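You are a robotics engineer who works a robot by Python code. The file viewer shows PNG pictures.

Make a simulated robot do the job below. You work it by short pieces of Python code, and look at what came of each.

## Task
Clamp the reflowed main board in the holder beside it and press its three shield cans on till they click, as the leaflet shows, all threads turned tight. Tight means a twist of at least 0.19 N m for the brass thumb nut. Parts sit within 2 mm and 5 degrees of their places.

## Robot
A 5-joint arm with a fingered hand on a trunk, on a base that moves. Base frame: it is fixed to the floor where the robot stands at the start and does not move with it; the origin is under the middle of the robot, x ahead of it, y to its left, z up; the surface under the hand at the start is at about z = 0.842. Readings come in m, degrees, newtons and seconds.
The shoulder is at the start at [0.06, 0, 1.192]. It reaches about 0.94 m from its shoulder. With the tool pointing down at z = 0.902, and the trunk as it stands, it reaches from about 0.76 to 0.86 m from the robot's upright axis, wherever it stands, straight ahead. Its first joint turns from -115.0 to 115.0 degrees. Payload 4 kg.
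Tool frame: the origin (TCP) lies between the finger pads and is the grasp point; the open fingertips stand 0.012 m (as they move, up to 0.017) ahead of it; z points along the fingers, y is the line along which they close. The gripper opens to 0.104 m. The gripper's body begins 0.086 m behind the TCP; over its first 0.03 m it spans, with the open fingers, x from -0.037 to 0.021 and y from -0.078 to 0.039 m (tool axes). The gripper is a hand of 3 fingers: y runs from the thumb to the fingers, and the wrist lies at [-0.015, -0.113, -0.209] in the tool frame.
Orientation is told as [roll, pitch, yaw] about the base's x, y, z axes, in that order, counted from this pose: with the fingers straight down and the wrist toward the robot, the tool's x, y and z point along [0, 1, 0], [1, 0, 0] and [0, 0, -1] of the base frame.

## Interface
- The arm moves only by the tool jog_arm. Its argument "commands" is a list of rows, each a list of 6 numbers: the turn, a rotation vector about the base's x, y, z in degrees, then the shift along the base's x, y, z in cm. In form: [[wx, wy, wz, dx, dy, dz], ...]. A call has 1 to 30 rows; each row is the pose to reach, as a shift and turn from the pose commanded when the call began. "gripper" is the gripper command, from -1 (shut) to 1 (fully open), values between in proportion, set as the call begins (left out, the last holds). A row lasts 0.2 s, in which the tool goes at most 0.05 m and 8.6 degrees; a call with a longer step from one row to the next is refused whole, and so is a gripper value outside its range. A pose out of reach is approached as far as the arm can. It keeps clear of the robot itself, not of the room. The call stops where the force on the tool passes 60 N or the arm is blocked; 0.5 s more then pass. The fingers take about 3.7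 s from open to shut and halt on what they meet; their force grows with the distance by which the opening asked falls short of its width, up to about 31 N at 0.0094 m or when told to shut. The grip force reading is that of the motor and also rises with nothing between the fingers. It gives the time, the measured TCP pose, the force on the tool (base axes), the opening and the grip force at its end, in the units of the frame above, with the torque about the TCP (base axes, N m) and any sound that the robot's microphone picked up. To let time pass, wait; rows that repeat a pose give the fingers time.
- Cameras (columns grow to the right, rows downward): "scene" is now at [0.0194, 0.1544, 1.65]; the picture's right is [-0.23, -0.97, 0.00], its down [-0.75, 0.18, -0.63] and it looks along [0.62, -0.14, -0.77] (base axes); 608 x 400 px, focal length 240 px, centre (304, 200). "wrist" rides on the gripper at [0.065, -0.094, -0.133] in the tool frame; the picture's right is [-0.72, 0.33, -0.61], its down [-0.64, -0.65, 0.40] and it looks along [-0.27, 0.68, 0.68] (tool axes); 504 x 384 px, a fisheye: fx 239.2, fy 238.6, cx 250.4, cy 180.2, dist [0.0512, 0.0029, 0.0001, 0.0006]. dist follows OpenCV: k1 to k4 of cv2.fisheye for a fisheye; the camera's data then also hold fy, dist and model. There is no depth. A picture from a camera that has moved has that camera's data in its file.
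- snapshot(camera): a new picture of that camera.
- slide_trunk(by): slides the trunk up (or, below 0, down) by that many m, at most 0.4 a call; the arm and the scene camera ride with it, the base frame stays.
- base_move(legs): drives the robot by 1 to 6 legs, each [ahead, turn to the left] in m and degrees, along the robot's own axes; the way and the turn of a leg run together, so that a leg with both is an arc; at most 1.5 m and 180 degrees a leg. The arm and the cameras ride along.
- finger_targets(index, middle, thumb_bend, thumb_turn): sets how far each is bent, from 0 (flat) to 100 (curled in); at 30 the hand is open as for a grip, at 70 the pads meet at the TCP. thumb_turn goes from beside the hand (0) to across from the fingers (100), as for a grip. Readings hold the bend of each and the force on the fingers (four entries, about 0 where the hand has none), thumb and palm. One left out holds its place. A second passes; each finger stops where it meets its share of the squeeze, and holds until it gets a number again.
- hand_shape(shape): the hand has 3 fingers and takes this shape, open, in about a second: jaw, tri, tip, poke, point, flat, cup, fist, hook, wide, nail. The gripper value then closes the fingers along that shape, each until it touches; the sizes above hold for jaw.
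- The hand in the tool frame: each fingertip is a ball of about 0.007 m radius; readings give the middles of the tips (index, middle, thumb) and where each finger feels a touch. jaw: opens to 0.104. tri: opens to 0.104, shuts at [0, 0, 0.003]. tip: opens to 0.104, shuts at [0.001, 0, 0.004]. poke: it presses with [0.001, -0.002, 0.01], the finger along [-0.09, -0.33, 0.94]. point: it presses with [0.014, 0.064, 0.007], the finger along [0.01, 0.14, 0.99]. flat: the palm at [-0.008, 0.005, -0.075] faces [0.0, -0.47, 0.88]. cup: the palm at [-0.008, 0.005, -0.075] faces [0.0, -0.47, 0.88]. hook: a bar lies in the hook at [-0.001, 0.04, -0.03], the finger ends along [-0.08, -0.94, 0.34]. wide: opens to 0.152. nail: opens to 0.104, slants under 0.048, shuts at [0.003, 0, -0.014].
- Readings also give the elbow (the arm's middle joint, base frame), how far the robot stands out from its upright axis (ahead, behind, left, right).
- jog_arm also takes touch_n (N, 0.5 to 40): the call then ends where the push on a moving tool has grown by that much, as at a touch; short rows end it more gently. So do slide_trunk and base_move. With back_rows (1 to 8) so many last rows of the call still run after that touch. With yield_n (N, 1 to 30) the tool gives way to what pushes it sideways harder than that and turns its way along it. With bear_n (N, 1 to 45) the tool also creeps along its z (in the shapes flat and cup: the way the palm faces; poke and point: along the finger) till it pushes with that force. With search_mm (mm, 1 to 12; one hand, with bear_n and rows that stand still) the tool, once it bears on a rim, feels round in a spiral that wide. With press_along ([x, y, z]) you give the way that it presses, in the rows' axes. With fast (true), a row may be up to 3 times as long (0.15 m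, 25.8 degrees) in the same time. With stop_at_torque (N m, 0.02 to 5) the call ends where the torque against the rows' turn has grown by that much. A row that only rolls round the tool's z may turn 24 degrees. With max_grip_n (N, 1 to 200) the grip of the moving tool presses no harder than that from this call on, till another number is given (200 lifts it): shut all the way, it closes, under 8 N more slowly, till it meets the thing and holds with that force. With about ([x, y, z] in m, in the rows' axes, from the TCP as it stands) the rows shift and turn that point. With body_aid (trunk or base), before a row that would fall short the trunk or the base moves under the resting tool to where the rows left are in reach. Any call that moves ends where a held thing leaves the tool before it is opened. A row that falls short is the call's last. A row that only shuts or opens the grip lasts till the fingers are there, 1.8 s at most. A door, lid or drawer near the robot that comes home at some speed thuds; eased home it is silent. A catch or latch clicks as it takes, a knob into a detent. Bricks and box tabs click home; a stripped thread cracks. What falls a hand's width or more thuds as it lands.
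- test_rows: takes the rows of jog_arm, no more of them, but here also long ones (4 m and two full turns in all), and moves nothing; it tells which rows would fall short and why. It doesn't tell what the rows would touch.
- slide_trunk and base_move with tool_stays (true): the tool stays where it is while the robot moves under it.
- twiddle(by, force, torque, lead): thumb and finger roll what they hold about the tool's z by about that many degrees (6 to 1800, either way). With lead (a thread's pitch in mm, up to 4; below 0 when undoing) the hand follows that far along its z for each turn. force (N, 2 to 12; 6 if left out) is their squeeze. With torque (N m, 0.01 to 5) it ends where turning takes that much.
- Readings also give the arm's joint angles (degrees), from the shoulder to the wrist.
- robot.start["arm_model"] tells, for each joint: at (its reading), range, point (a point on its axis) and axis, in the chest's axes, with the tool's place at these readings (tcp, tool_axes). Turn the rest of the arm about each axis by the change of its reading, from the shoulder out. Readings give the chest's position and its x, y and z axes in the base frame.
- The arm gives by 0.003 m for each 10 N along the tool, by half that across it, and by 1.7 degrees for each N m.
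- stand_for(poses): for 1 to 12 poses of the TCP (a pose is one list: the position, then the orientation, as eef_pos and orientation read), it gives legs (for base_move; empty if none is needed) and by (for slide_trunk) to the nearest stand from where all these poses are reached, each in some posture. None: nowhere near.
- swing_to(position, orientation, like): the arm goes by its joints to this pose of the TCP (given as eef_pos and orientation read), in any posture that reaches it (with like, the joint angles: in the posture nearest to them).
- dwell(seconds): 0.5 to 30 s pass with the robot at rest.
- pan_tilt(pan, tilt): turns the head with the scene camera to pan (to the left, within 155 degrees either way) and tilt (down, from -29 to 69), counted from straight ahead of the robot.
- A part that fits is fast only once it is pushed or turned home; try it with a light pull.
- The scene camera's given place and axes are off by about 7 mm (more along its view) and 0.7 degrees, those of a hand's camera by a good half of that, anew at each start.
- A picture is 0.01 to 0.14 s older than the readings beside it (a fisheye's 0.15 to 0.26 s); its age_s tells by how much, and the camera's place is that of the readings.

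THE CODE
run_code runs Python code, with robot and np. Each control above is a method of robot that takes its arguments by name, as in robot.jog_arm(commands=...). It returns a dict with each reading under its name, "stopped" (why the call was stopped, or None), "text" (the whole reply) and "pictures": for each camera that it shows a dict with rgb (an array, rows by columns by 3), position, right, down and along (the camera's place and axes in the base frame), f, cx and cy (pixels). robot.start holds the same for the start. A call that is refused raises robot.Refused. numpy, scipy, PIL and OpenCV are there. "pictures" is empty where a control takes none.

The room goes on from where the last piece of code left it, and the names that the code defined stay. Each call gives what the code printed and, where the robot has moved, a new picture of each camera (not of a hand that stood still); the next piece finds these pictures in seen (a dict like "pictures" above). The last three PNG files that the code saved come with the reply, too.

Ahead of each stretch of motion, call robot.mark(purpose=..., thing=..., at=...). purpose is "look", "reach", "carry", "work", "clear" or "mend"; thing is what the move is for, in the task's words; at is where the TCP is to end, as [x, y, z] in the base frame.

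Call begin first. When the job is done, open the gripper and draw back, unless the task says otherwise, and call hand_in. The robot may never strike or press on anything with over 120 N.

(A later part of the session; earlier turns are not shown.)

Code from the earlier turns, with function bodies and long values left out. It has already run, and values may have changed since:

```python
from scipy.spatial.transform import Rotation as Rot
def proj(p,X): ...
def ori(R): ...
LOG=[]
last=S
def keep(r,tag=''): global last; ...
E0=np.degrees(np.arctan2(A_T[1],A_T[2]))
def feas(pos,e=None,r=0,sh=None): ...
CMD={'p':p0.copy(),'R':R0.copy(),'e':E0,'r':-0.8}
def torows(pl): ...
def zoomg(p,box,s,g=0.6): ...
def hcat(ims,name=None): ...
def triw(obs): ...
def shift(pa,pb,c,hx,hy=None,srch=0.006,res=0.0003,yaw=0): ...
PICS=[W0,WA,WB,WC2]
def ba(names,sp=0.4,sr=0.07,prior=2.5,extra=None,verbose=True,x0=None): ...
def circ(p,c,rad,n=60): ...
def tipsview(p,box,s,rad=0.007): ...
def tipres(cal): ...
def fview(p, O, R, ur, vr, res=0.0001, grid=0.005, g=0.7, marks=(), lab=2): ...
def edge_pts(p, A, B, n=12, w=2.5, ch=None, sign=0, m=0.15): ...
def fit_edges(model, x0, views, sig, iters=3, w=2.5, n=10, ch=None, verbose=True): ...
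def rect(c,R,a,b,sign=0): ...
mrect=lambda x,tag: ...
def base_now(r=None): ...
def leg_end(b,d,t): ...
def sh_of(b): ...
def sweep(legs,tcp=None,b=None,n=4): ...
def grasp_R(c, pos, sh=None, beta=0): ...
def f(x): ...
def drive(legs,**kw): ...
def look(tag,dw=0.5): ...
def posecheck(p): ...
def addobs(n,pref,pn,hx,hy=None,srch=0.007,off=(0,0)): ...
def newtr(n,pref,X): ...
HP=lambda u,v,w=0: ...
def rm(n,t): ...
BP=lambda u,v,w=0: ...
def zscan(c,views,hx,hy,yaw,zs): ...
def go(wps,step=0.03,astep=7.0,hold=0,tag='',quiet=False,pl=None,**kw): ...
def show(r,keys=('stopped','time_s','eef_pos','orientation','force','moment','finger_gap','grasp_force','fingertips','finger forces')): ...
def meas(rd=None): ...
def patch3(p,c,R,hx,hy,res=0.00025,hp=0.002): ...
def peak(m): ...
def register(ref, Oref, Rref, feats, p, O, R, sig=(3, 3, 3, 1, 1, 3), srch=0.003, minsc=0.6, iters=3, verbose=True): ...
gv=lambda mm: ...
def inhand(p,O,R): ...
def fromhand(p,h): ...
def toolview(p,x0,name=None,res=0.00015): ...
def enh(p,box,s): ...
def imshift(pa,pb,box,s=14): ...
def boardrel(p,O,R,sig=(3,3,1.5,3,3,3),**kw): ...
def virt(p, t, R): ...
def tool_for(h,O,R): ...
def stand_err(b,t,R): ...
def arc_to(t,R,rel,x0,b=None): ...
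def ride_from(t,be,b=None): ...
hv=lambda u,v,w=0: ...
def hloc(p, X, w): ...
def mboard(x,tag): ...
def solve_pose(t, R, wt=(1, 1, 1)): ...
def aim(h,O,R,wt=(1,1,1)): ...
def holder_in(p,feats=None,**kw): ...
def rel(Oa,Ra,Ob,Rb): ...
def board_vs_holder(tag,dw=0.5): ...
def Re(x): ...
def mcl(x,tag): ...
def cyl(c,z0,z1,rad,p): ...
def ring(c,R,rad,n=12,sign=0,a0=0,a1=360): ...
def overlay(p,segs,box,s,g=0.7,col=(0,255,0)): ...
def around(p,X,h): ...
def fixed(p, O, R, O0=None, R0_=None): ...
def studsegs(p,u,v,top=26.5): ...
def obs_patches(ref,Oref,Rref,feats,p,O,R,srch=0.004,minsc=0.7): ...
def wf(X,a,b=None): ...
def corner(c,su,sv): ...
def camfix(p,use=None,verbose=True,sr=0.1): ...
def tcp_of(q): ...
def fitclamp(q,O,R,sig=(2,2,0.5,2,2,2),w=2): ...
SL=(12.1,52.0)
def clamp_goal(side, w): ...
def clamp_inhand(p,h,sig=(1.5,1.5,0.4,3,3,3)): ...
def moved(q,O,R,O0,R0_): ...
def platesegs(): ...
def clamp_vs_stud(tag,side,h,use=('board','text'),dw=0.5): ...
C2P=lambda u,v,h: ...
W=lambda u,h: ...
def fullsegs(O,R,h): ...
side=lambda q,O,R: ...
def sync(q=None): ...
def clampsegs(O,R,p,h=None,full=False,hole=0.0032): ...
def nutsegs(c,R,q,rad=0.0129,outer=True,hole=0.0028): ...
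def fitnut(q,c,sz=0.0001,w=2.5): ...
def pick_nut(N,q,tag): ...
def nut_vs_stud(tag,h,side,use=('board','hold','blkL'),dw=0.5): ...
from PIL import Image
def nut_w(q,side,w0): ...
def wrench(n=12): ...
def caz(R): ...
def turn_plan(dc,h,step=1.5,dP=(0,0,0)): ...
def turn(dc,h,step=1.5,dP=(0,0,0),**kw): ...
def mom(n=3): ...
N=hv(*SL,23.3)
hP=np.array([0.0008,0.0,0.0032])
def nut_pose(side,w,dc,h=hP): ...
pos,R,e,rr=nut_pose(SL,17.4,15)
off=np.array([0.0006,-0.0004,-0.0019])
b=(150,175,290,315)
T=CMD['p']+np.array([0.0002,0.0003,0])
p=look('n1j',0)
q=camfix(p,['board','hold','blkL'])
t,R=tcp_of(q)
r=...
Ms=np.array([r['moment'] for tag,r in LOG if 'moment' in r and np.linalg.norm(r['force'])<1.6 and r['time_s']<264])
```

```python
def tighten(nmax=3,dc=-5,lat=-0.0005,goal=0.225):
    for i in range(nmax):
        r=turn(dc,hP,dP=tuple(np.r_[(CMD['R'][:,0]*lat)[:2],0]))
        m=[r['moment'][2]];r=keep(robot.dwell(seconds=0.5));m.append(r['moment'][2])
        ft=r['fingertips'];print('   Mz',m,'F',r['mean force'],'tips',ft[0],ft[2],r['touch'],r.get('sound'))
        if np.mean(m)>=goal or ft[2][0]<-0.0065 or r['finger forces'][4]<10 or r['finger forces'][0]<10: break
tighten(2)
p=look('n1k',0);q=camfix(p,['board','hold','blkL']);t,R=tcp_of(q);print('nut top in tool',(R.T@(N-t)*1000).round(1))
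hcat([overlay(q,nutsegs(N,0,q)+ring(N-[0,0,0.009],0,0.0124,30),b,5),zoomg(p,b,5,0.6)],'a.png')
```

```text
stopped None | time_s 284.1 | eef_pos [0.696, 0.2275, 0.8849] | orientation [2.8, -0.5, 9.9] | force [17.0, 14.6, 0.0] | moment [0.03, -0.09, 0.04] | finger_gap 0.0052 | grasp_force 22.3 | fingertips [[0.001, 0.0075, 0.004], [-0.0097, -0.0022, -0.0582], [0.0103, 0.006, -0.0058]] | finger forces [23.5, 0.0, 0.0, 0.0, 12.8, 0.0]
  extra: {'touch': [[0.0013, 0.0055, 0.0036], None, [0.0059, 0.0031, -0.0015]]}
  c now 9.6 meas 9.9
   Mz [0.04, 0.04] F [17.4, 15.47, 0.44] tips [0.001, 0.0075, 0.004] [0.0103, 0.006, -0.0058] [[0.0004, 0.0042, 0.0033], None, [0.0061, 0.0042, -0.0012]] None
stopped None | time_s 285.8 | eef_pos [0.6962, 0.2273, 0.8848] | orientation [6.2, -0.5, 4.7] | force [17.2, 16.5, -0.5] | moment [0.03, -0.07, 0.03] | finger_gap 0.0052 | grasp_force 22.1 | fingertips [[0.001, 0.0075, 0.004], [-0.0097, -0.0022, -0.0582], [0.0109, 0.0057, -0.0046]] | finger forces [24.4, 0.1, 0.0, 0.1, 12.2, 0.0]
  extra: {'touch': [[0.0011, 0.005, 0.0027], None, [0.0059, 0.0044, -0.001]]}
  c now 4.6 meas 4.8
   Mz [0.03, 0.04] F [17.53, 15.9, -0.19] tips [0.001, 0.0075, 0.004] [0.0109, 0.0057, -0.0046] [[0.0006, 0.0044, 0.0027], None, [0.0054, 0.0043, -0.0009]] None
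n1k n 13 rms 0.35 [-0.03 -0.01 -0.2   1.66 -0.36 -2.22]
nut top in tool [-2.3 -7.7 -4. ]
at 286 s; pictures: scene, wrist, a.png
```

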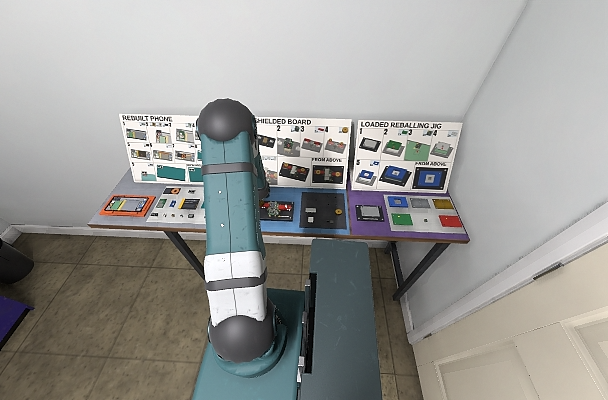

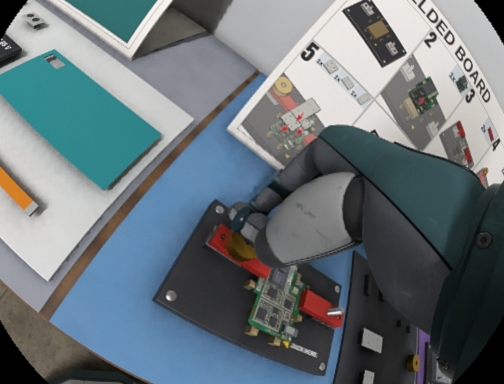

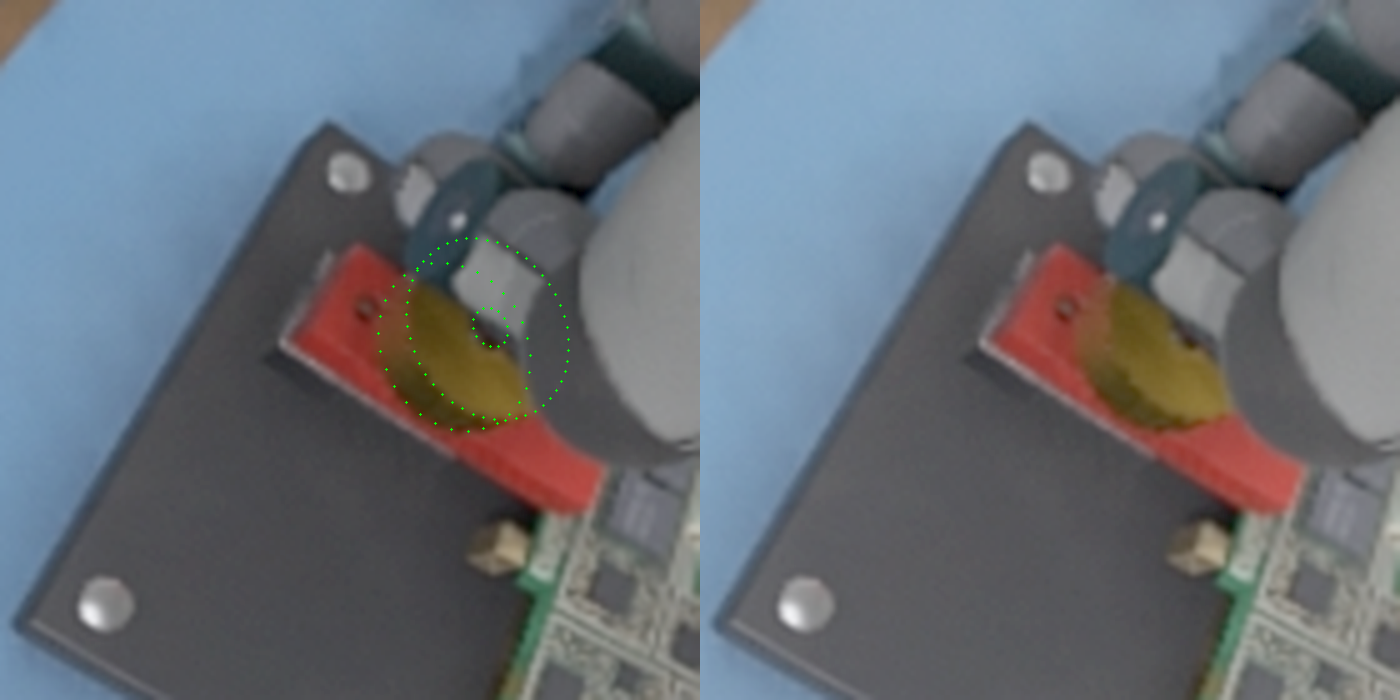

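```python
P0=CMD['p'].copy()
robot.mark(purpose='mend',thing='brass thumb nut',at=[float(x) for x in P0+[0,0,0.013]])
r=go([(P0[0],P0[1],P0[2]+0.0005),(P0[0],P0[1],P0[2]+0.002),(P0[0],P0[1],P0[2]+0.013,E0,0)],0.003,hold=2,gripper=gv(36))
print(r['bend'])
p=look('n1l');q=camfix(p,['board','hold','blkL']);t,R=tcp_of(q);print(t,meas()[0],ori(R))
print(nut_w(q,SL,23.3))
hcat([overlay(q,nutsegs(N,0,q)+ring(N-[0,0,0.009],0,0.0124,30),b,5),zoomg(p,b,5,0.6)],'a.png')
print(last['text'])
```

```text
stopped None | time_s 291.4 | eef_pos [0.6888, 0.2233, 0.8984] | orientation [0.0, 0.1, 13.5] | force [-0.2, 0.6, -0.5] | moment [0.02, -0.01, 0.0] | finger_gap 0.0176 | grasp_force 0.1 | fingertips [[-0.0027, 0.0289, 0.0066], [-0.0084, -0.0034, -0.0476], [0.0, -0.0257, 0.0033]] | finger forces [0.0, 0.1, 0.0, 0.0, 0.1, 0.1]
  extra: {'mean force': [0.35, 0.11, 0.31]}
  cmd [0.6878 0.2229 0.8991] [ 0.    0.   13.55] meas [0.6886 0.2234 0.8991]
[48.0, 93.0, 55.0, 100.0]
n1l n 12 rms 0.35 [-0.08  0.02 -0.15  0.13  0.44 -0.79]
[0.68814028 0.22277316 0.89791938] [0.68856448 0.22339314 0.89905507] [ 0.03625167  0.15315587 13.31195181]
n 62 rms px 0.28 x [0.0121, 0.052, 0.0232, 0.0127, 0.0033] sd [0.0, 0.0, 0.0001, 0.0, 0.0001]
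23.16522009069077
time_s: 292.1
eef_pos: [0.6888, 0.2233, 0.8983]
orientation: [0.1, 0.1, 13.4]
force: [0.1, -0.2, -0.2]
mean force: [-0.44, -0.09, -0.02]
moment: [-0.01, 0.01, -0.01]
finger_gap: 0.0176
grasp_force: 0.0
shape: tip
bend: [48.0, 93.0, 55.0, 100.0]
finger forces: [0.0, 0.0, 0.0, 0.0, 0.1, 0.0]
fingertips: [[-0.0027, 0.0289, 0.0066], [-0.0084, -0.0034, -0.0476], [0.0, -0.0257, 0.0033]]
joint angles: [78.5, 41.1, 0.0, 116.8, 0.0, -14.8, 0.1]
elbow: [0.4199, 0.1418, 1.4241]
trunk travel left (down, up): [-0.705, 0.285]
robot x, y, heading: [0.1759, 0.0242, 92.0]
stands out: [0.286, 0.286, 0.326, 0.564]
chest position: [0.1763, 0.0245, 1.1923]
chest axes: [[-0.0348, 0.9994, 0.0], [-0.9994, -0.0348, 0.0001], [0.0001, 0.0, 1.0]]
head pan, tilt: [-85.0, 50.0]
at 292 s; pictures: scene, wrist, a.png
```

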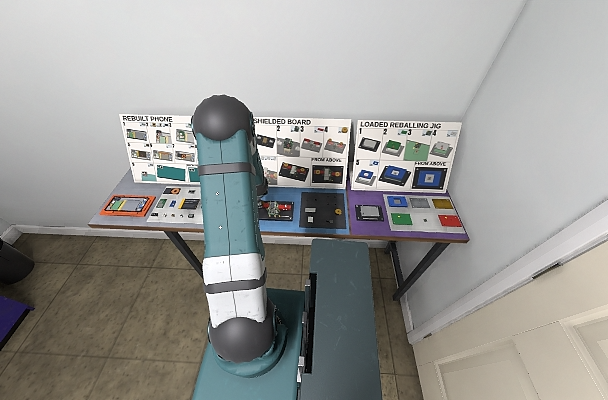

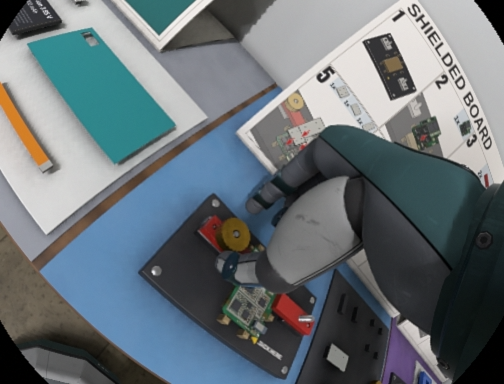

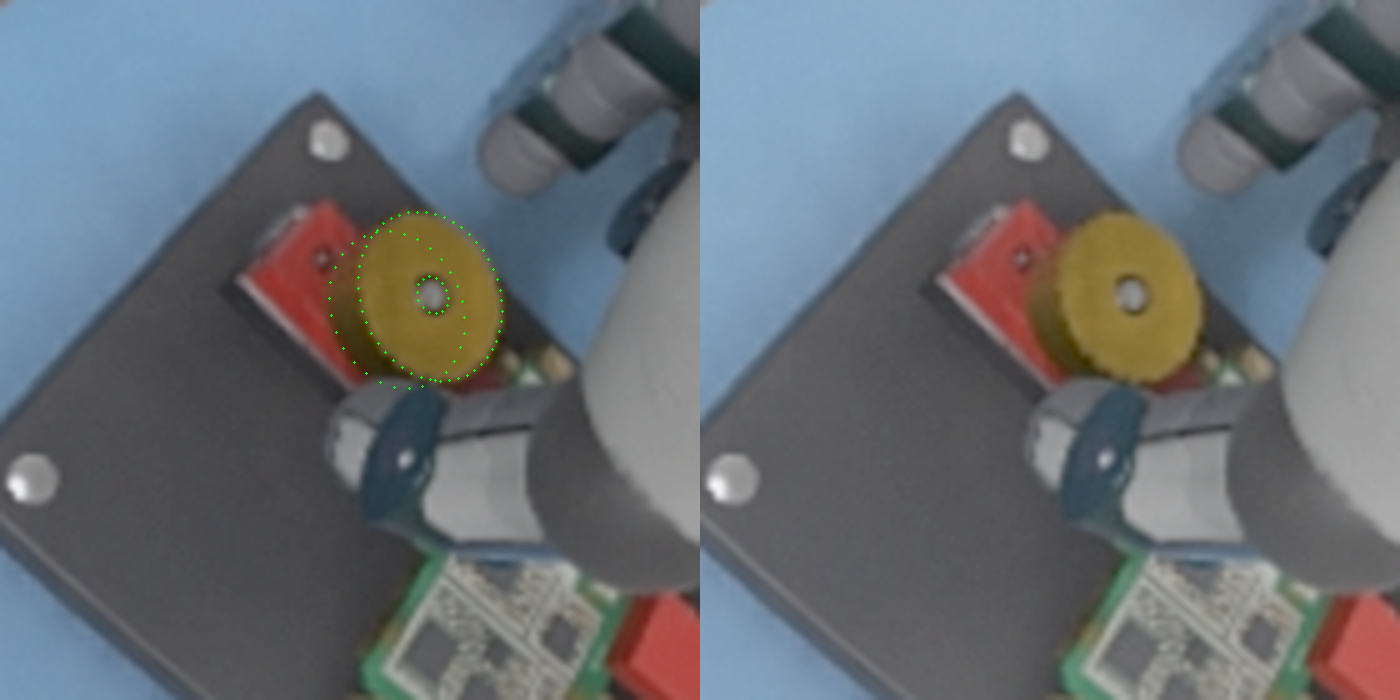

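```python
print([(r['finger_gap'],r['fingertips']) for tag,r in LOG if r.get('shape')=='tip' and r['finger_gap']>0.03][-6:])
r=keep(robot.hand_shape(shape='tip'),'shape');show(r);print(r['bend'])
```

```text
[(0.0324, [[0.0006, 0.0241, 0.0032], [-0.0088, -0.0043, -0.0479], [-0.0008, -0.0266, 0.003]]), (0.0321, [[0.0011, 0.0244, 0.005], [-0.0088, -0.0043, -0.0479], [-0.0008, -0.0266, 0.003]]), (0.0321, [[0.0011, 0.0244, 0.005], [-0.0088, -0.0043, -0.0479], [-0.0008, -0.0266, 0.003]]), (0.0321, [[0.0011, 0.0244, 0.005], [-0.0088, -0.0043, -0.0479], [-0.0008, -0.0266, 0.003]]), (0.0321, [[0.0011, 0.0244, 0.005], [-0.0088, -0.0043, -0.0479], [-0.0008, -0.0266, 0.003]]), (0.0321, [[0.0011, 0.0244, 0.005], [-0.0088, -0.0043, -0.0479], [-0.0008, -0.0266, 0.003]])]
stopped None | time_s 295.1 | eef_pos [0.6888, 0.2233, 0.8983] | orientation [0.1, 0.1, 13.4] | force [-1.0, 0.0, 0.6] | moment [0.01, 0.0, 0.02] | finger_gap 0.0996 | grasp_force 0.1 | fingertips [[-0.0018, 0.0589, 0.0023], [-0.0097, -0.0041, -0.0485], [0.0, -0.0595, 0.0014]] | finger forces [0.0, 0.0, 0.0, 0.0, 0.0, 0.0]
[30.0, 93.0, 33.0, 97.0]
at 295 s; pictures: scene, wrist
```

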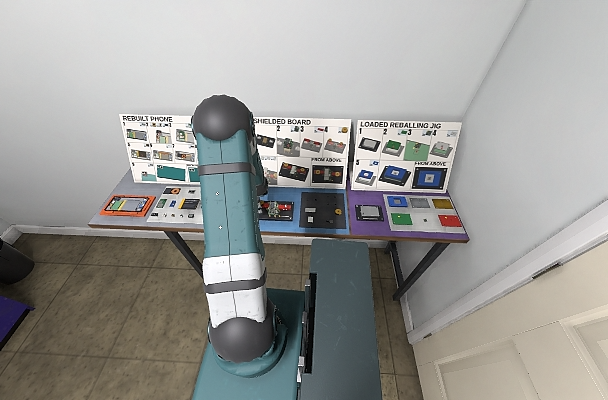

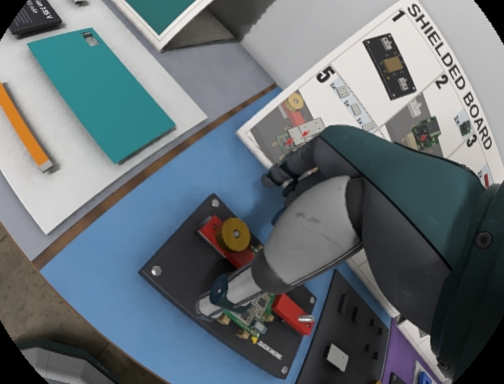

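```python
hP=np.array([-0.0003,-0.0009,0.0035])
pos,R,e,rr=nut_pose(SL,18.7,0,hP);T=CMD['p']+(pos-t)
robot.mark(purpose='mend',thing='brass thumb nut',at=[float(x) for x in pos])
r=go([(*T,E0,0)],0.0011,hold=2,gripper=gv(33))
p=look('n1m');q=camfix(p,['board','hold','blkL']);t,R=tcp_of(q);print('err mm',((pos-t)*1000).round(2),ori(R));show(last)
```

```text
stopped None | time_s 298.0 | eef_pos [0.6892, 0.2244, 0.8872] | orientation [0.1, 0.1, 13.5] | force [0.5, 0.7, -0.1] | moment [0.02, -0.01, 0.01] | finger_gap 0.0312 | grasp_force 0.0 | fingertips [[0.0006, 0.0235, 0.0039], [-0.0074, -0.0038, -0.0482], [-0.0005, -0.0234, 0.0032]] | finger forces [0.0, 0.0, 0.0, 0.1, 0.1, 0.1]
  extra: {'mean force': [-0.21, 0.42, -0.29]}
  cmd [0.6887 0.2241 0.8871] [ 0.    0.   13.56] meas [0.689  0.2251 0.8875]
n1m n 10 rms 0.34 [-0.03 -0.03 -0.11  1.62  0.63 -1.8 ]
err mm [0.11 0.19 0.32] [ 0.1982657   0.17486421 13.330261  ]
stopped None | time_s 298.6 | eef_pos [0.6893, 0.2243, 0.8871] | orientation [0.1, 0.1, 13.5] | force [0.9, -0.7, -0.2] | moment [-0.03, -0.04, -0.01] | finger_gap 0.0312 | grasp_force 0.0 | fingertips [[0.0006, 0.0235, 0.0039], [-0.0074, -0.0038, -0.0482], [-0.0005, -0.0234, 0.0032]] | finger forces [0.1, 0.1, 0.0, 0.1, 0.0, 0.0]
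  extra: {'mean force': [-0.1, 0.09, -0.04]}
at 299 s; pictures: scene, wrist
```

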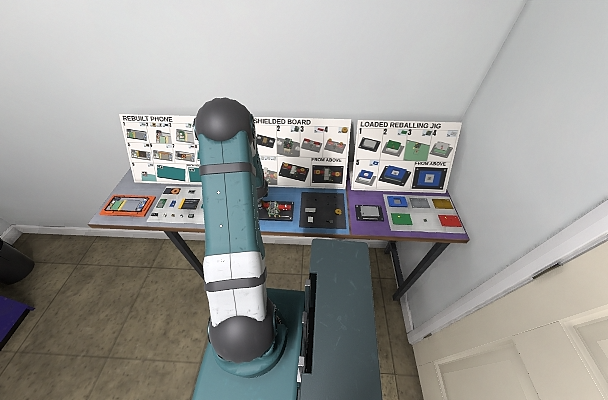

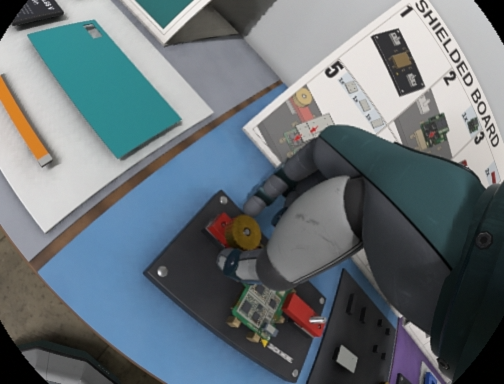

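```python
robot.mark(purpose='work',thing='brass thumb nut',at=[float(x) for x in pos])
pA=q
r=keep(robot.twiddle(by=120,force=12,lead=1.0,torque=0.21),'tw3')
print(r['text'])
p=look('n1n');q=camfix(p,['board','hold','blkL']);t,R=tcp_of(q);print('nut top in tool',(R.T@(N-t)*1000).round(1));show(last);print(nut_w(q,SL,23.3))
b2=(215,205,275,260)
hcat([zoomg(pA,b2,11,0.6),zoomg(p,b2,11,0.6)],'a.png')
```

```text
time_s: 311.6
eef_pos: [0.6891, 0.2243, 0.8867]
orientation: [0.1, 0.1, 13.5]
force: [-0.1, 0.5, 0.6]
mean force: [1.31, 1.18, -0.17]
moment: [-0.02, 0.02, 0.01]
finger_gap: 0.0244
grasp_force: 0.1
shape: tip
bend: [62.0, 95.0, 63.0, 100.0]
finger forces: [0.0, 0.1, 0.1, 0.0, 0.0, 0.0]
fingertips: [[0.0081, 0.0186, 0.0045], [-0.0079, -0.0032, -0.0511], [-0.0075, -0.0199, 0.003]]
joint angles: [78.4, 43.1, 0.0, 116.2, 0.0, -16.2, 0.2]
elbow: [0.4275, 0.144, 1.4118]
trunk travel left (down, up): [-0.705, 0.285]
robot x, y, heading: [0.1759, 0.0243, 92.0]
stands out: [0.286, 0.286, 0.326, 0.565]
chest position: [0.1763, 0.0245, 1.1923]
chest axes: [[-0.035, 0.9994, 0.0], [-0.9994, -0.035, 0.0001], [0.0001, 0.0, 1.0]]
head pan, tilt: [-85.0, 50.0]
fingers rolled: 122.0
strokes: 5
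n1n n 13 rms 0.35 [-0.06 -0.01 -0.26 -0.19  0.85 -1.35]
nut top in tool [-0.1 -0.9 -2.2]
stopped None | time_s 312.2 | eef_pos [0.6891, 0.2242, 0.8867] | orientation [0.1, 0.1, 13.5] | force [0.1, 0.5, -0.3] | moment [0.02, 0.02, 0.02] | finger_gap 0.0274 | grasp_force 0.0 | fingertips [[0.0008, 0.0209, 0.0048], [-0.0094, -0.0044, -0.0473], [-0.0004, -0.0213, 0.0024]] | finger forces [0.0, 0.1, 0.0, 0.1, 0.0, 0.1]
  extra: {'mean force': [0.51, 0.38, 0.25]}
n 61 rms px 0.37 x [0.0121, 0.052, 0.0234, 0.0124, 0.0033] sd [0.0, 0.0, 0.0001, 0.0, 0.0001]
23.397973566635017
at 312 s; pictures: scene, wrist, a.png
```

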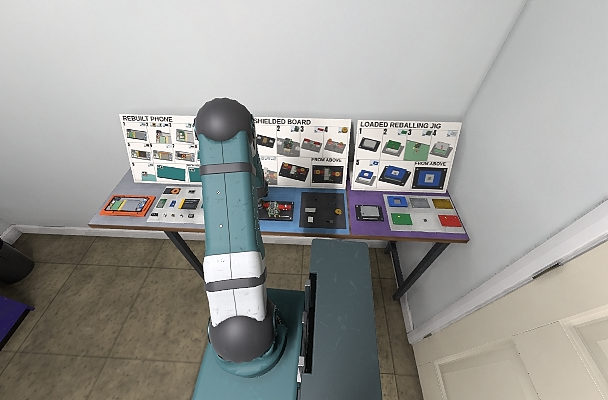

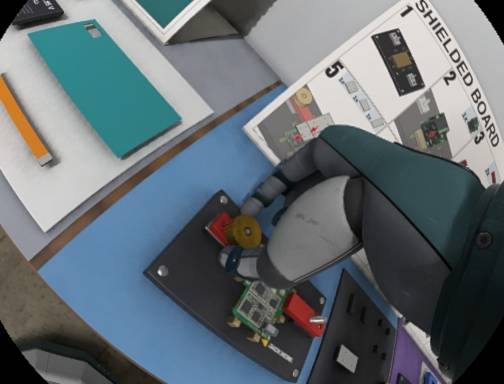

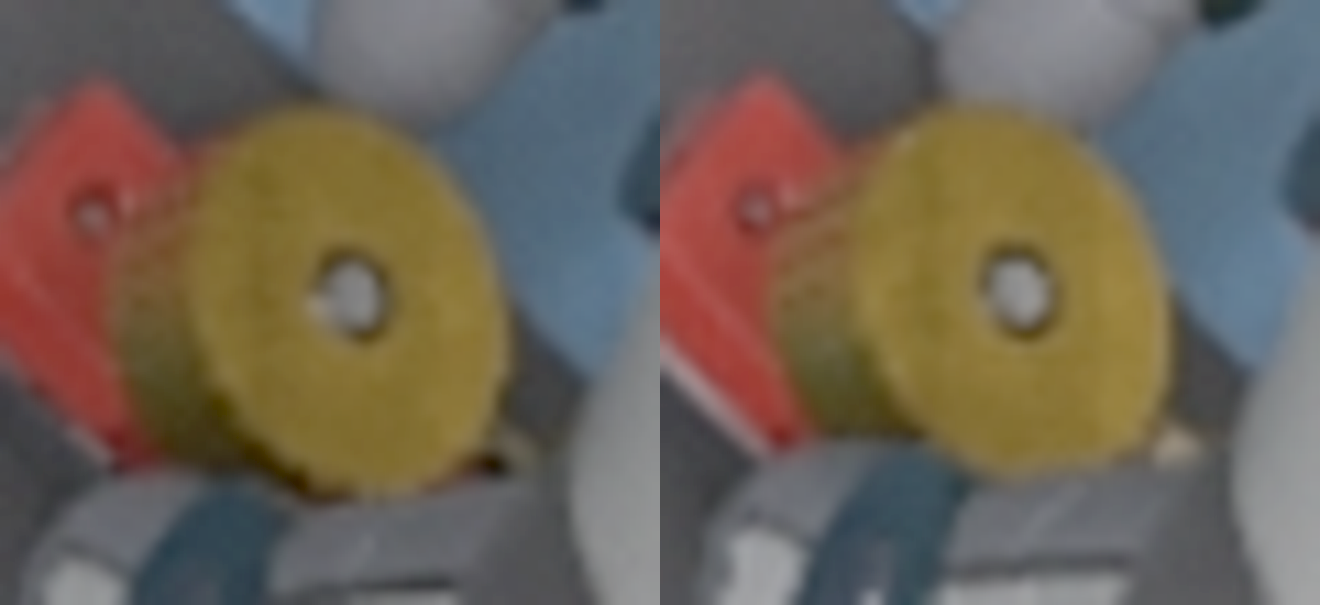

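```python
import cv2
def nutface(q,N,res=0.00008,half=0.0145):
    n=int(2*half/res);g=(np.arange(n)+0.5)*res-half
    X,Y=np.meshgrid(-g,-g,indexing='ij');P=np.stack([N[0]+X.ravel(),N[1]+Y.ravel(),np.full(X.size,N[2])],1)
    uv=np.array(proj(q,P)).reshape(n,n,2).astype(np.float32)
    return cv2.remap(q['rgb'].astype(np.float32),uv[...,0],uv[...,1],cv2.INTER_CUBIC),np.hypot(X,Y)
ims=[]
byt={}
for it in PICS:
    if isinstance(it,tuple): byt[it[0]]=it[1]
    elif isinstance(it,dict): byt[it.get('tag')]=it
print(list(byt)[-16:])
for tg in ['n1d','n1l','n1m','n1n']:
    qq=camfix(byt[tg],['board','hold','blkL']);Nn=fitnut(qq,hv(*SL,25.9 if tg=='n1d' else 23.3))
    im,rad=nutface(qq,Nn);g=im[...,:2].mean(2);m=(rad>0.0045)&(rad<0.0105);g=(g/g[m].mean()-1)*900+128
    ims.append(np.clip(g,0,255).astype(np.uint8))
Image.fromarray(np.hstack(ims)).save('a.png')
```

```text
['n2', 'n1g', 'n3', 'n1a', 'n1b', 'n1c', 'n1d', 'n1e', 'n1f', 'n1h', 'n1i', 'n1j', 'n1k', 'n1l', 'n1m', 'n1n']
n1d n 12 rms 0.29 [-0.02 -0.01 -0.13  1.35  0.74 -2.29]
n 59 rms px 0.33 x [0.6881, 0.2234, 0.8896, 0.0125, 0.0029] sd [0.0001, 0.0001, 0.0001, 0.0, 0.0001]
n1l n 12 rms 0.35 [-0.08  0.02 -0.15  0.13  0.44 -0.79]
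n 62 rms px 0.28 x [0.6881, 0.2234, 0.887, 0.0127, 0.0033] sd [0.0001, 0.0001, 0.0001, 0.0, 0.0001]
n1m n 10 rms 0.34 [-0.03 -0.03 -0.11  1.62  0.63 -1.8 ]
n 60 rms px 0.28 x [0.688, 0.223, 0.887, 0.0127, 0.0032] sd [0.0001, 0.0001, 0.0001, 0.0, 0.0001]
n1n n 13 rms 0.35 [-0.06 -0.01 -0.26 -0.19  0.85 -1.35]
n 61 rms px 0.37 x [0.6883, 0.2234, 0.887, 0.0124, 0.0033] sd [0.0001, 0.0001, 0.0001, 0.0, 0.0001]
at 312 s; pictures: a.png
```

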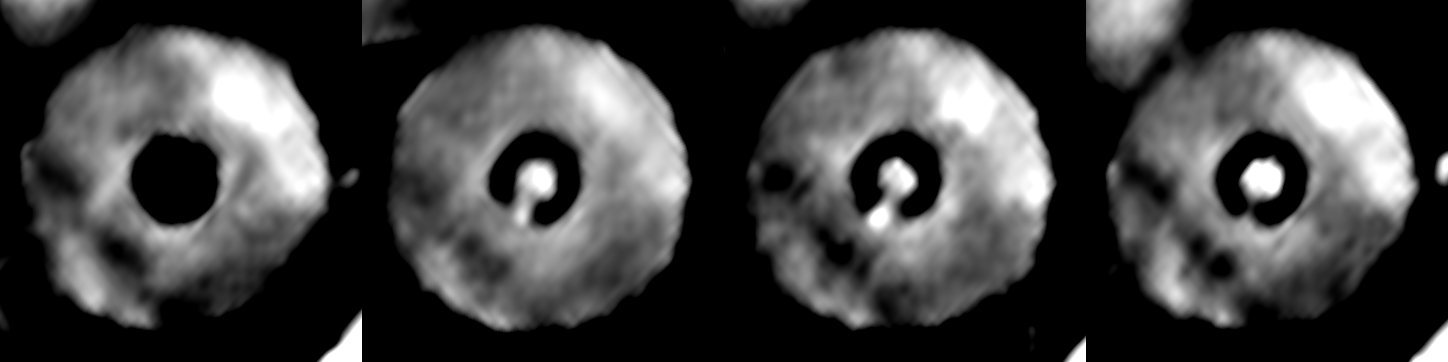

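```python
sync();CMD['p']=t+np.array([0.0005,0.001,0.0012])
hP=np.array([-0.0002,-0.0009,0.0035])
pos,R1,e,rr=nut_pose(SL,18.8,12,hP);T=CMD['p']+(pos-t)
robot.mark(purpose='work',thing='brass thumb nut',at=[float(x) for x in pos])
r=go([(*T,e,rr)],astep=5,quiet=True,max_grip_n=200)
r=go([tuple(T)],hold=1,gripper=gv(12.6))
def rd(r):
    ft=r['fingertips'];Ft=CMD['R'].T@np.array(r.get('mean force',r['force']))
    print('c %.1f M %s Ftool %s gap %s g %s ff %s idx %s thb %s'%(caz(CMD['R']),r['moment'],Ft.round(1),r['finger_gap'],r['grasp_force'],[r['finger forces'][i] for i in (0,4)],(np.array(ft[0])*1000).round(1),(np.array(ft[2])*1000).round(1)),r['stopped'] or '',r.get('sound',''))
def turn(dc,h,step=1.5,dP=(0,0,0),**kw):
    pl=turn_plan(dc,h,step,dP);fine=turn_plan(dc,h,0.25,dP)
    r=keep(robot.jog_arm(commands=torows(pl),**kw),'turn')
    if r['stopped']:
        Rm=meas()[1];i=int(np.argmin([Rot.from_matrix(Rm@a[1].T).magnitude() for a in fine]));p,R,e,rr=fine[i]
    else: p,R,e,rr=pl[-1]
    CMD.update(p=p.copy(),R=R,e=e,r=rr);rd(r);return r
def okgrip(r): 
    ft=r['fingertips'];return r['finger forces'][0]>8 and r['finger forces'][4]>8 and ft[2][1]<-0.012 and ft[2][0]<0.002 and ft[0][0]>-0.003
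rd(r)
for dc in (-10,-3,-3,-3):
    if not okgrip(last) or last['moment'][2]>0.23: break
    r=turn(dc,hP,dP=tuple(np.r_[CMD['R'][:2,0]*(-dc)*0.00003,0]))
p=look('n1o');rd(last)
```

```text
stopped None | time_s 314.7 | eef_pos [0.6879, 0.2266, 0.8861] | orientation [-8.4, 0.0, 25.6] | force [-1.0, -4.1, 0.2] | moment [0.03, -0.02, -0.04] | finger_gap 0.0176 | grasp_force 17.9 | fingertips [[0.0032, 0.0151, 0.0042], [-0.0089, -0.0027, -0.0551], [-0.0001, -0.0176, 0.0021]] | finger forces [16.9, 0.0, 0.1, 0.0, 19.4, 0.2]
  extra: {'mean force': [-0.15, 0.45, -0.01], 'touch': [[0.0019, 0.011, 0.0039], None, [-0.0002, -0.0142, 0.0028]]}
  cmd [0.6892 0.2255 0.8871] [-8.39 -0.   25.59] meas [0.6888 0.2258 0.8869]
c 25.6 M [0.03, -0.02, -0.04] Ftool [ 0.5  0.1 -0.1] gap 0.0176 g 17.9 ff [16.9, 19.4] idx [ 3.2 15.1  4.2] thb [ -0.1 -17.6   2.1]  
c 15.6 M [0.01, -0.03, -0.11] Ftool [17.2  9.9  0.1] gap 0.0081 g 0.8 ff [1.9, 16.5] idx [ 0.7 11.8  5.3] thb [12.8 -2.6 -1. ]  
c 15.6 M [0.0, 0.0, -0.13] Ftool [15.9 10.  -0.5] gap 0.0099 g 0.8 ff [1.9, 16.2] idx [ 0.  12.7  3.8] thb [12.8 -2.6 -1. ]
at 317 s; pictures: scene, wrist
```

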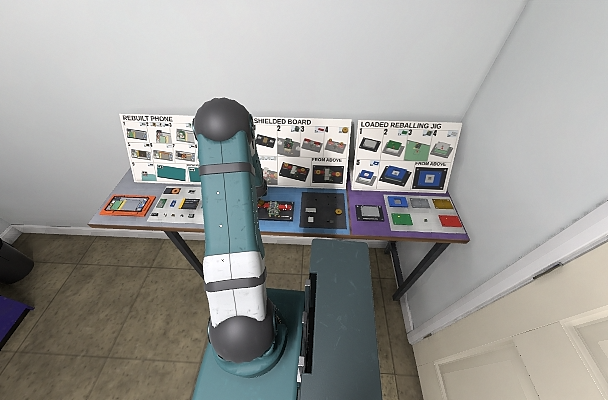

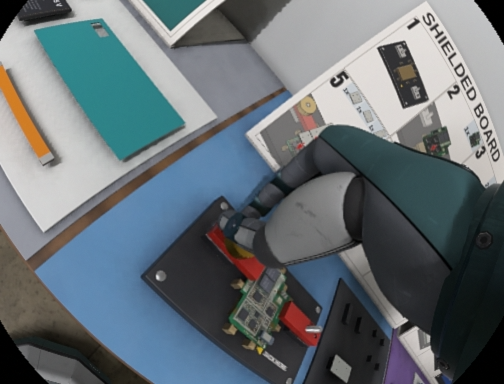

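```python
print([ (t_,[l for l in r_['text'].split('\n') if 'sound' in l or 'crack' in l or 'click' in l or 'heard' in l]) for t_,r_ in LOG if any(w in r_.get('text','') for w in ('sound','crack','click','heard'))])
q=camfix(p,['board','hold','blkL']);t,R=tcp_of(q);print('nut top in tool',(R.T@(N-t)*1000).round(1),last['touch'],last['bend'])
imA=zoomg(p,b,5,0.6)
P0=CMD['p'].copy();ex=np.r_[CMD['R'][:2,0],0]
robot.mark(purpose='mend',thing='brass thumb nut',at=[float(x) for x in P0+[0,0,0.010]])
r=go([tuple(P0+ex*0.003),tuple(P0+ex*0.006+[0,0,0.002]),tuple(P0+ex*0.006+[0,0,0.006]),tuple(P0+ex*0.002+[0,0,0.010])],0.004,hold=1,gripper=gv(34))
print(r['bend'])
p=look('n1p');q=camfix(p,['board','hold','blkL']);t,R=tcp_of(q);print(t,meas()[0],ori(R))
print(nut_w(q,SL,23.3))
hcat([imA,zoomg(p,b,5,0.6)],'a.png')
```

```text
[]
n1o n 11 rms 0.33 [-0.04 -0.01 -0.14  1.12  0.11 -2.62]
nut top in tool [-3.4 -5.2 -0.6] [[-0.0005, 0.0074, 0.0037], None, [0.0068, -0.0039, 0.0005]] [65.0, 94.0, 76.0, 96.0]
stopped None | time_s 318.5 | eef_pos [0.6899, 0.2254, 0.8972] | orientation [-1.2, -0.2, 15.6] | force [-0.6, -0.3, 0.9] | moment [0.02, 0.04, 0.01] | finger_gap 0.0313 | grasp_force 0.1 | fingertips [[0.001, 0.0235, 0.004], [-0.0095, -0.0041, -0.0478], [0.0002, -0.025, 0.0037]] | finger forces [0.0, 0.0, 0.0, 0.1, 0.0, 0.1]
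  cmd [0.6888 0.2271 0.8972] [-1.36 -0.   15.6 ] meas [0.6901 0.2267 0.8971]
[56.0, 93.0, 58.0, 100.0]
n1p n 10 rms 0.31 [-0.02 -0.01 -0.18  1.93  0.02 -2.62]
[0.68946865 0.2258281  0.89626149] [0.69010329 0.22673501 0.8970931 ] [-1.18370863 -0.05344993 15.46982938]
n 52 rms px 0.24 x [0.0121, 0.052, 0.0233, 0.0126, 0.0034] sd [0.0, 0.0, 0.0001, 0.0, 0.0001]
23.338461626575896
at 319 s; pictures: scene, wrist, a.png
```

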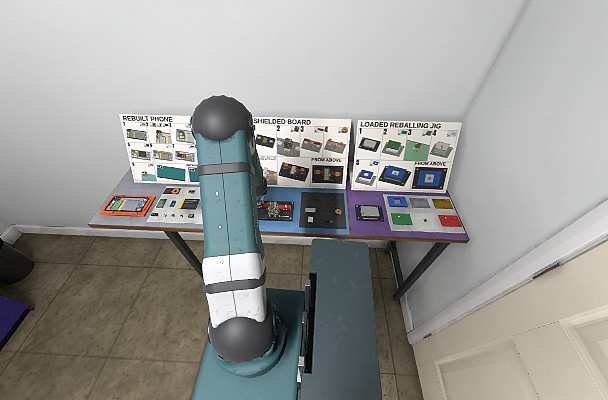

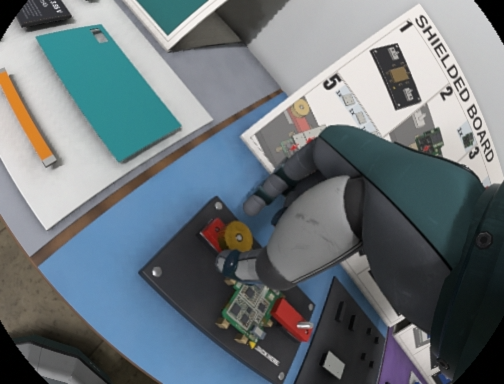

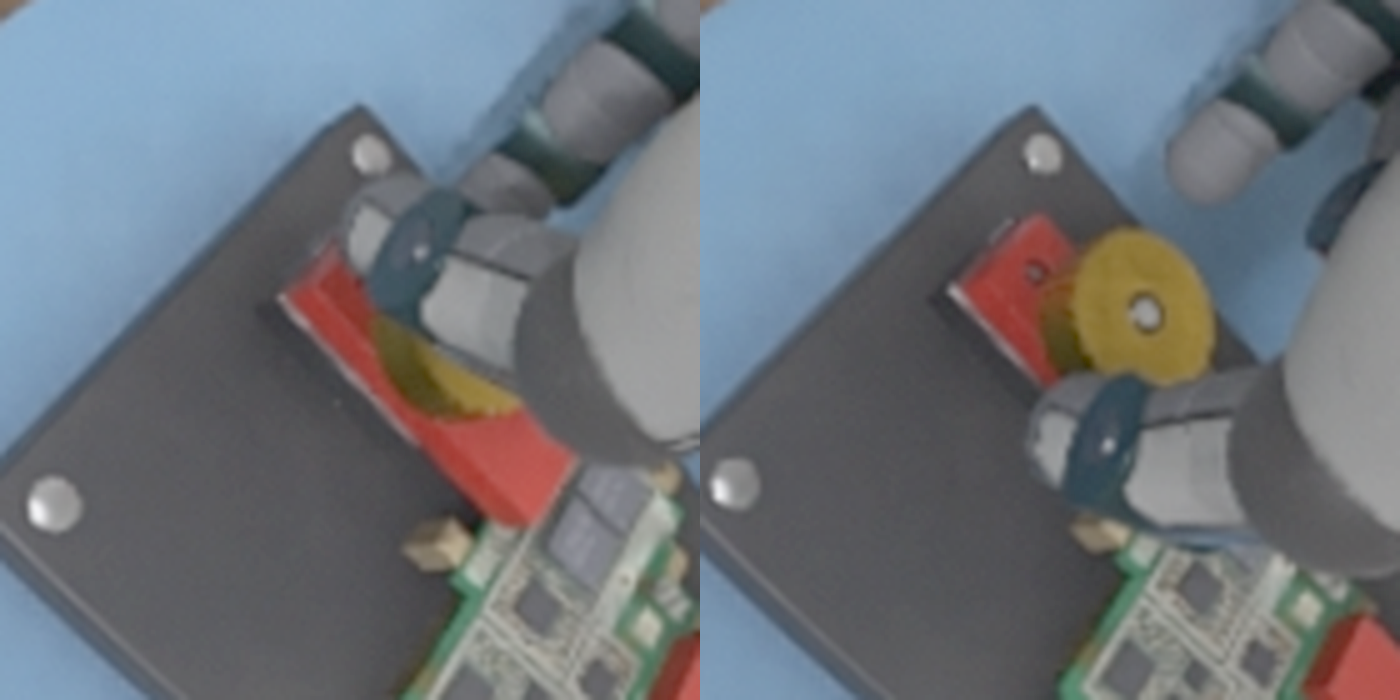

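```python
qq=camfix(byt['n1g'],['board','hold','blkL']);t_,R_=tcp_of(qq);d_=hv(*SL,20)-t_;F_=np.array([14.0,8.9,1.6]);print('exp1 end: nut rel',(d_*1000).round(1),'M about nut',0.08-np.cross(d_,F_)[2])
hP=np.array([0.0012,-0.0009,0.0035])
pos,R1,e,rr=nut_pose(SL,18.3,14,hP);T=CMD['p']+(pos-t)
robot.mark(purpose='mend',thing='brass thumb nut',at=[float(x) for x in pos])
r=go([(*T,e,rr)],0.003,astep=5,quiet=True)
p=look('n1q');q=camfix(p,['board','hold','blkL']);t,R=tcp_of(q);print('err mm',((pos-t)*1000).round(2),ori(R))
T=CMD['p']+(pos-t)
robot.mark(purpose='work',thing='brass thumb nut',at=[float(x) for x in pos])
r=go([tuple(T)],hold=3,gripper=gv(14.7),quiet=True);rd(r)
def nutstate(tag,side=SL,dw=0.5):
    p=look(tag,dw);q=camfix(p,['board','hold','blkL'],verbose=False);t,R=tcp_of(q);d=hv(*side,18.5)-t;F=np.array(last['mean force'])
    rd(last);print('    nut(mid) in tool',(R.T@d*1000).round(1),'Mnut %.3f'%(last['moment'][2]-np.cross(d,F)[2]),'touch',last.get('touch'));return q
q=nutstate('n1r')
for dc in (-6,-4):
    if not okgrip(last): break
    r=turn(dc,hP)
q=nutstate('n1s')
```

```text
n1g n 15 rms 0.42 [-0.03  0.02 -0.1   0.64  0.01 -2.54]
exp1 end: nut rel [-5.6 -3.7 -3.9] M about nut 0.07835227097279773
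n1q n 12 rms 0.28 [ 0.03 -0.03 -0.08  0.4   0.53 -3.36]
err mm [ 0.84 -0.15  0.89] [-9.77916003  0.12005953 27.21197202]
c 27.6 M [-0.02, -0.01, -0.01] Ftool [-0.1  0.1  0. ] gap 0.0184 g 11.9 ff [10.7, 10.1] idx [ 0.3 16.6  4. ] thb [  0.  -18.4   3.2]  
c 27.6 M [0.0, 0.02, 0.01] Ftool [-0.5  0.6  0.4] gap 0.0189 g 14.7 ff [11.7, 11.8] idx [ 0.3 16.6  4. ] thb [  0.  -18.4   3.2]  
    nut(mid) in tool [ 2.1 -1.1  3.9] Mnut 0.010 touch [[-0.0002, 0.0122, 0.0043], None, [0.0002, -0.0125, 0.0023]]
c 21.6 M [0.0, 0.01, 0.05] Ftool [-1.6 -0.1  0.3] gap 0.019 g 14.9 ff [13.1, 13.7] idx [ 0.3 16.6  4. ] thb [ -2.2 -16.6   2.6]  
c 17.6 M [0.0, -0.04, 0.09] Ftool [-0.3  1.6 -0.3] gap 0.0194 g 15.1 ff [14.2, 14.0] idx [ 0.3 16.6  4. ] thb [ -2.2 -16.6   2.6]  
c 17.6 M [0.0, -0.01, 0.14] Ftool [-2.   0.4 -0.1] gap 0.0194 g 15.1 ff [14.3, 14.2] idx [ 0.3 16.6  4. ] thb [ -0.7 -17.3   2.6]  
    nut(mid) in tool [ 1.3 -1.1  3. ] Mnut 0.138 touch [[-0.0002, 0.0116, 0.0041], None, [-0.0007, -0.0114, 0.0026]]
at 326 s; pictures: scene, wrist
```

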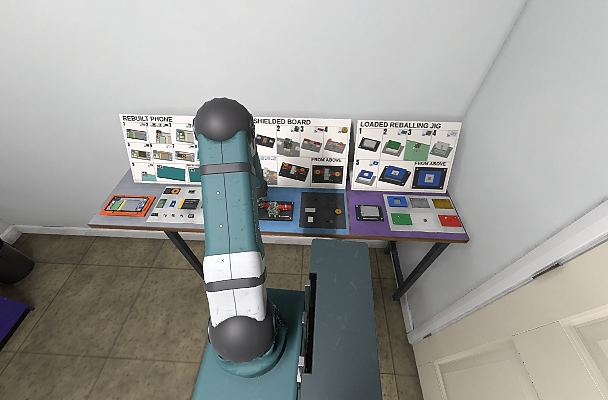

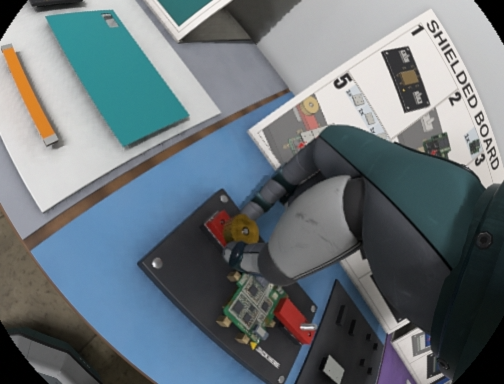

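```python
for dc in (-3,-3,-3):
    if not okgrip(last) or last['moment'][2]>0.24: break
    r=turn(dc,hP)
q=nutstate('n1t')
```

```text
c 14.6 M [-0.02, -0.06, 0.17] Ftool [-3.4  1.  -0.5] gap 0.0194 g 15.3 ff [14.9, 15.2] idx [ 0.3 16.6  4. ] thb [ -2.  -17.    2.6]  
c 11.6 M [0.01, -0.08, 0.21] Ftool [-1.  -0.2 -0.4] gap 0.0191 g 15.2 ff [15.7, 15.2] idx [ 1.  16.2  4.1] thb [ -1.9 -18.    3.6]  
c 8.6 M [0.01, -0.04, 0.12] Ftool [ 3.   0.3 -0.6] gap 0.0191 g 15.3 ff [14.0, 12.3] idx [ 1.  16.2  4.1] thb [  4.5 -17.2   2.7]  
c 8.6 M [0.03, -0.03, 0.13] Ftool [ 3.7  0.3 -0.1] gap 0.0191 g 15.1 ff [14.6, 12.7] idx [ 1.  16.2  4.1] thb [  4.5 -17.2   2.7]  
    nut(mid) in tool [-0.8 -1.2  3.1] Mnut 0.134 touch [[-0.0011, 0.0123, 0.004], None, [0.0033, -0.0123, 0.0038]]
at 328 s; pictures: scene, wrist
```

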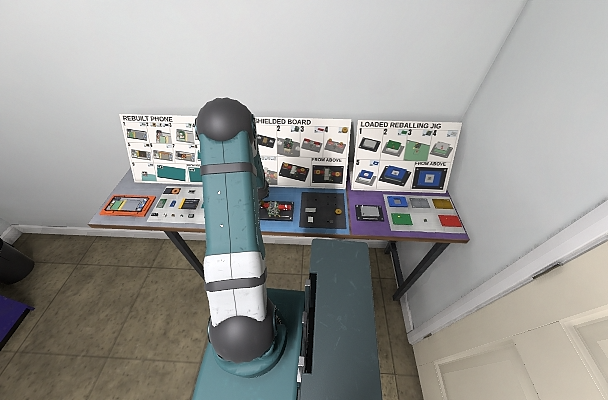

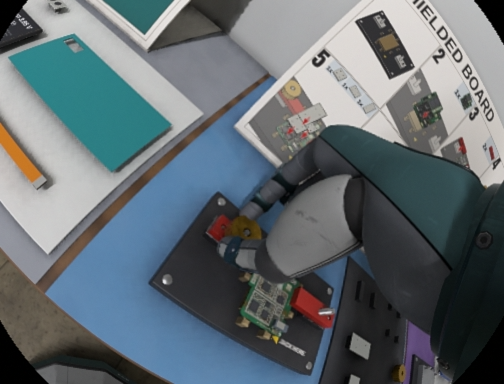

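```python
def shove(dx,dy):
    d=CMD['R'][:,0]*dx+CMD['R'][:,1]*dy;d[2]=0
    r=go([tuple(CMD['p']+d)],0.0008,quiet=True);rd(r);return r
for i in range(3):
    r=shove(-0.0009,-0.0012)
    if r['moment'][2]>0.24 or r['fingertips'][2][0]>0.008: break
q=nutstate('n1u')
```

```text
c 8.4 M [0.0, -0.03, 0.13] Ftool [ 5.7  2.7 -0.4] gap 0.0194 g 15.5 ff [16.6, 12.6] idx [ 1.  16.2  4.1] thb [  2.9 -15.6   2.3]  
c 8.4 M [0.03, -0.05, 0.11] Ftool [8.  4.3 0.1] gap 0.0192 g 15.9 ff [18.1, 12.6] idx [-0.7 15.8  4.4] thb [  2.9 -15.6   2.3]  
c 8.2 M [0.03, -0.03, 0.15] Ftool [9.3 5.9 1.2] gap 0.0193 g 14.2 ff [18.2, 11.2] idx [ 0.7 16.8  3.7] thb [  3.3 -16.4   3.1]  
c 8.2 M [0.04, -0.06, 0.02] Ftool [8.6 5.4 0.5] gap 0.0206 g 19.5 ff [17.8, 12.5] idx [ 2.2 16.5  4.3] thb [  2.9 -15.5   2.3]  
    nut(mid) in tool [0.1 0.4 3.5] Mnut 0.018 touch [[0.0017, 0.0128, 0.0036], None, [0.0024, -0.0106, 0.0022]]
at 331 s; pictures: scene, wrist
```

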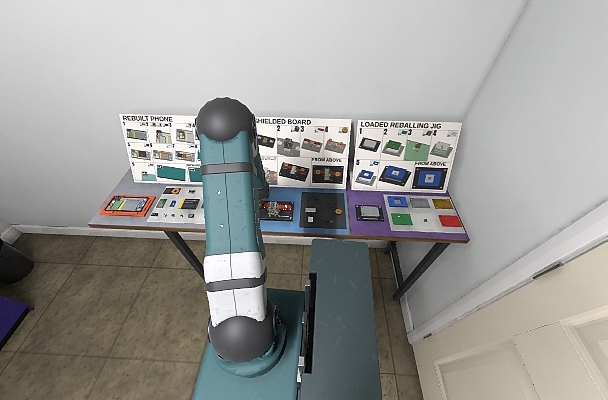

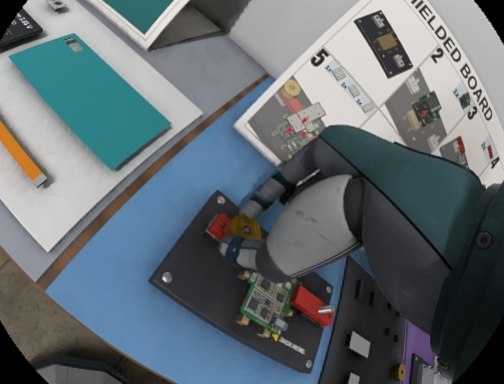

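```python
byt={it['tag']:it for it in PICS}
b3=(205,185,285,285)
hcat([zoomg(byt[k],b3,6,0.6) for k in ('n1r','n1s','n1t','n1u')],'a.png')
def shift(a,b_,box):
    x0,y0,x1,y1=box;A=cv2.resize(a['rgb'].astype(np.float32),None,fx=8,fy=8,interpolation=cv2.INTER_CUBIC);B=cv2.resize(b_['rgb'].astype(np.float32),None,fx=8,fy=8,interpolation=cv2.INTER_CUBIC)
    m=cv2.matchTemplate(B[(y0-12)*8:(y1+12)*8,(x0-12)*8:(x1+12)*8],A[y0*8:y1*8,x0*8:x1*8],cv2.TM_CCOEFF_NORMED);_,v,_,l=cv2.minMaxLoc(m);return round(v,2),l[0]/8-12,l[1]/8-12
for k in ('n1s','n1t','n1u'):
    print(k,'index',shift(byt['n1r'],byt[k],(244,196,266,214)),'thumb',shift(byt['n1r'],byt[k],(224,246,246,264)))
qq=camfix(byt['n1r'],['board','hold','blkL'],verbose=False);t_,R_=tcp_of(qq)
for nm,P_ in (('idx',[0,0.018,0]),('thb',[0,-0.02,-0.003])):
    print(nm,[ (proj(qq,t_+R_@(np.array(P_)+np.eye(3)[i]*0.001))-proj(qq,t_+R_@np.array(P_))).round(2) for i in range(3)])
print(last['text'])
```

```text
n1s index (0.96, -0.125, -0.125) thumb (0.98, 1.875, 0.875)
n1t index (0.97, -0.75, -0.125) thumb (0.95, -2.75, -3.875)
n1u index (0.94, -0.75, -2.0) thumb (0.95, -1.375, -4.375)
idx [array([-0.95, -0.8 ]), array([ 0.42, -0.98]), array([-0.83,  0.41])]
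thb [array([-1.14, -0.83]), array([ 0.55, -1.26]), array([-0.89,  0.26])]
time_s: 331.0
eef_pos: [0.6874, 0.2235, 0.8858]
orientation: [3.4, -0.4, 8.6]
force: [3.3, 8.9, -1.0]
mean force: [4.13, 9.28, 0.01]
moment: [0.04, -0.06, 0.02]
finger_gap: 0.0206
grasp_force: 19.5
shape: tip
bend: [62.0, 100.0, 63.0, 100.0]
finger forces: [17.8, 0.0, 0.1, 0.0, 12.5, 0.1]
fingertips: [[0.0022, 0.0165, 0.0043], [-0.0081, -0.0023, -0.0588], [0.0029, -0.0155, 0.0023]]
touch: [[0.0017, 0.0128, 0.0036], -, [0.0024, -0.0106, 0.0022]]
joint angles: [78.9, 42.9, 0.0, 117.2, 0.0, -17.5, 5.7]
elbow: [0.4256, 0.1431, 1.4171]
trunk travel left (down, up): [-0.705, 0.285]
robot x, y, heading: [0.1759, 0.0242, 92.0]
stands out: [0.286, 0.286, 0.326, 0.562]
chest position: [0.1772, 0.0255, 1.1914]
chest axes: [[-0.0348, 0.9994, -0.0009], [-0.9994, -0.0348, 0.0005], [0.0005, 0.0009, 1.0]]
head pan, tilt: [-85.0, 50.0]
at 331 s; pictures: a.png
```

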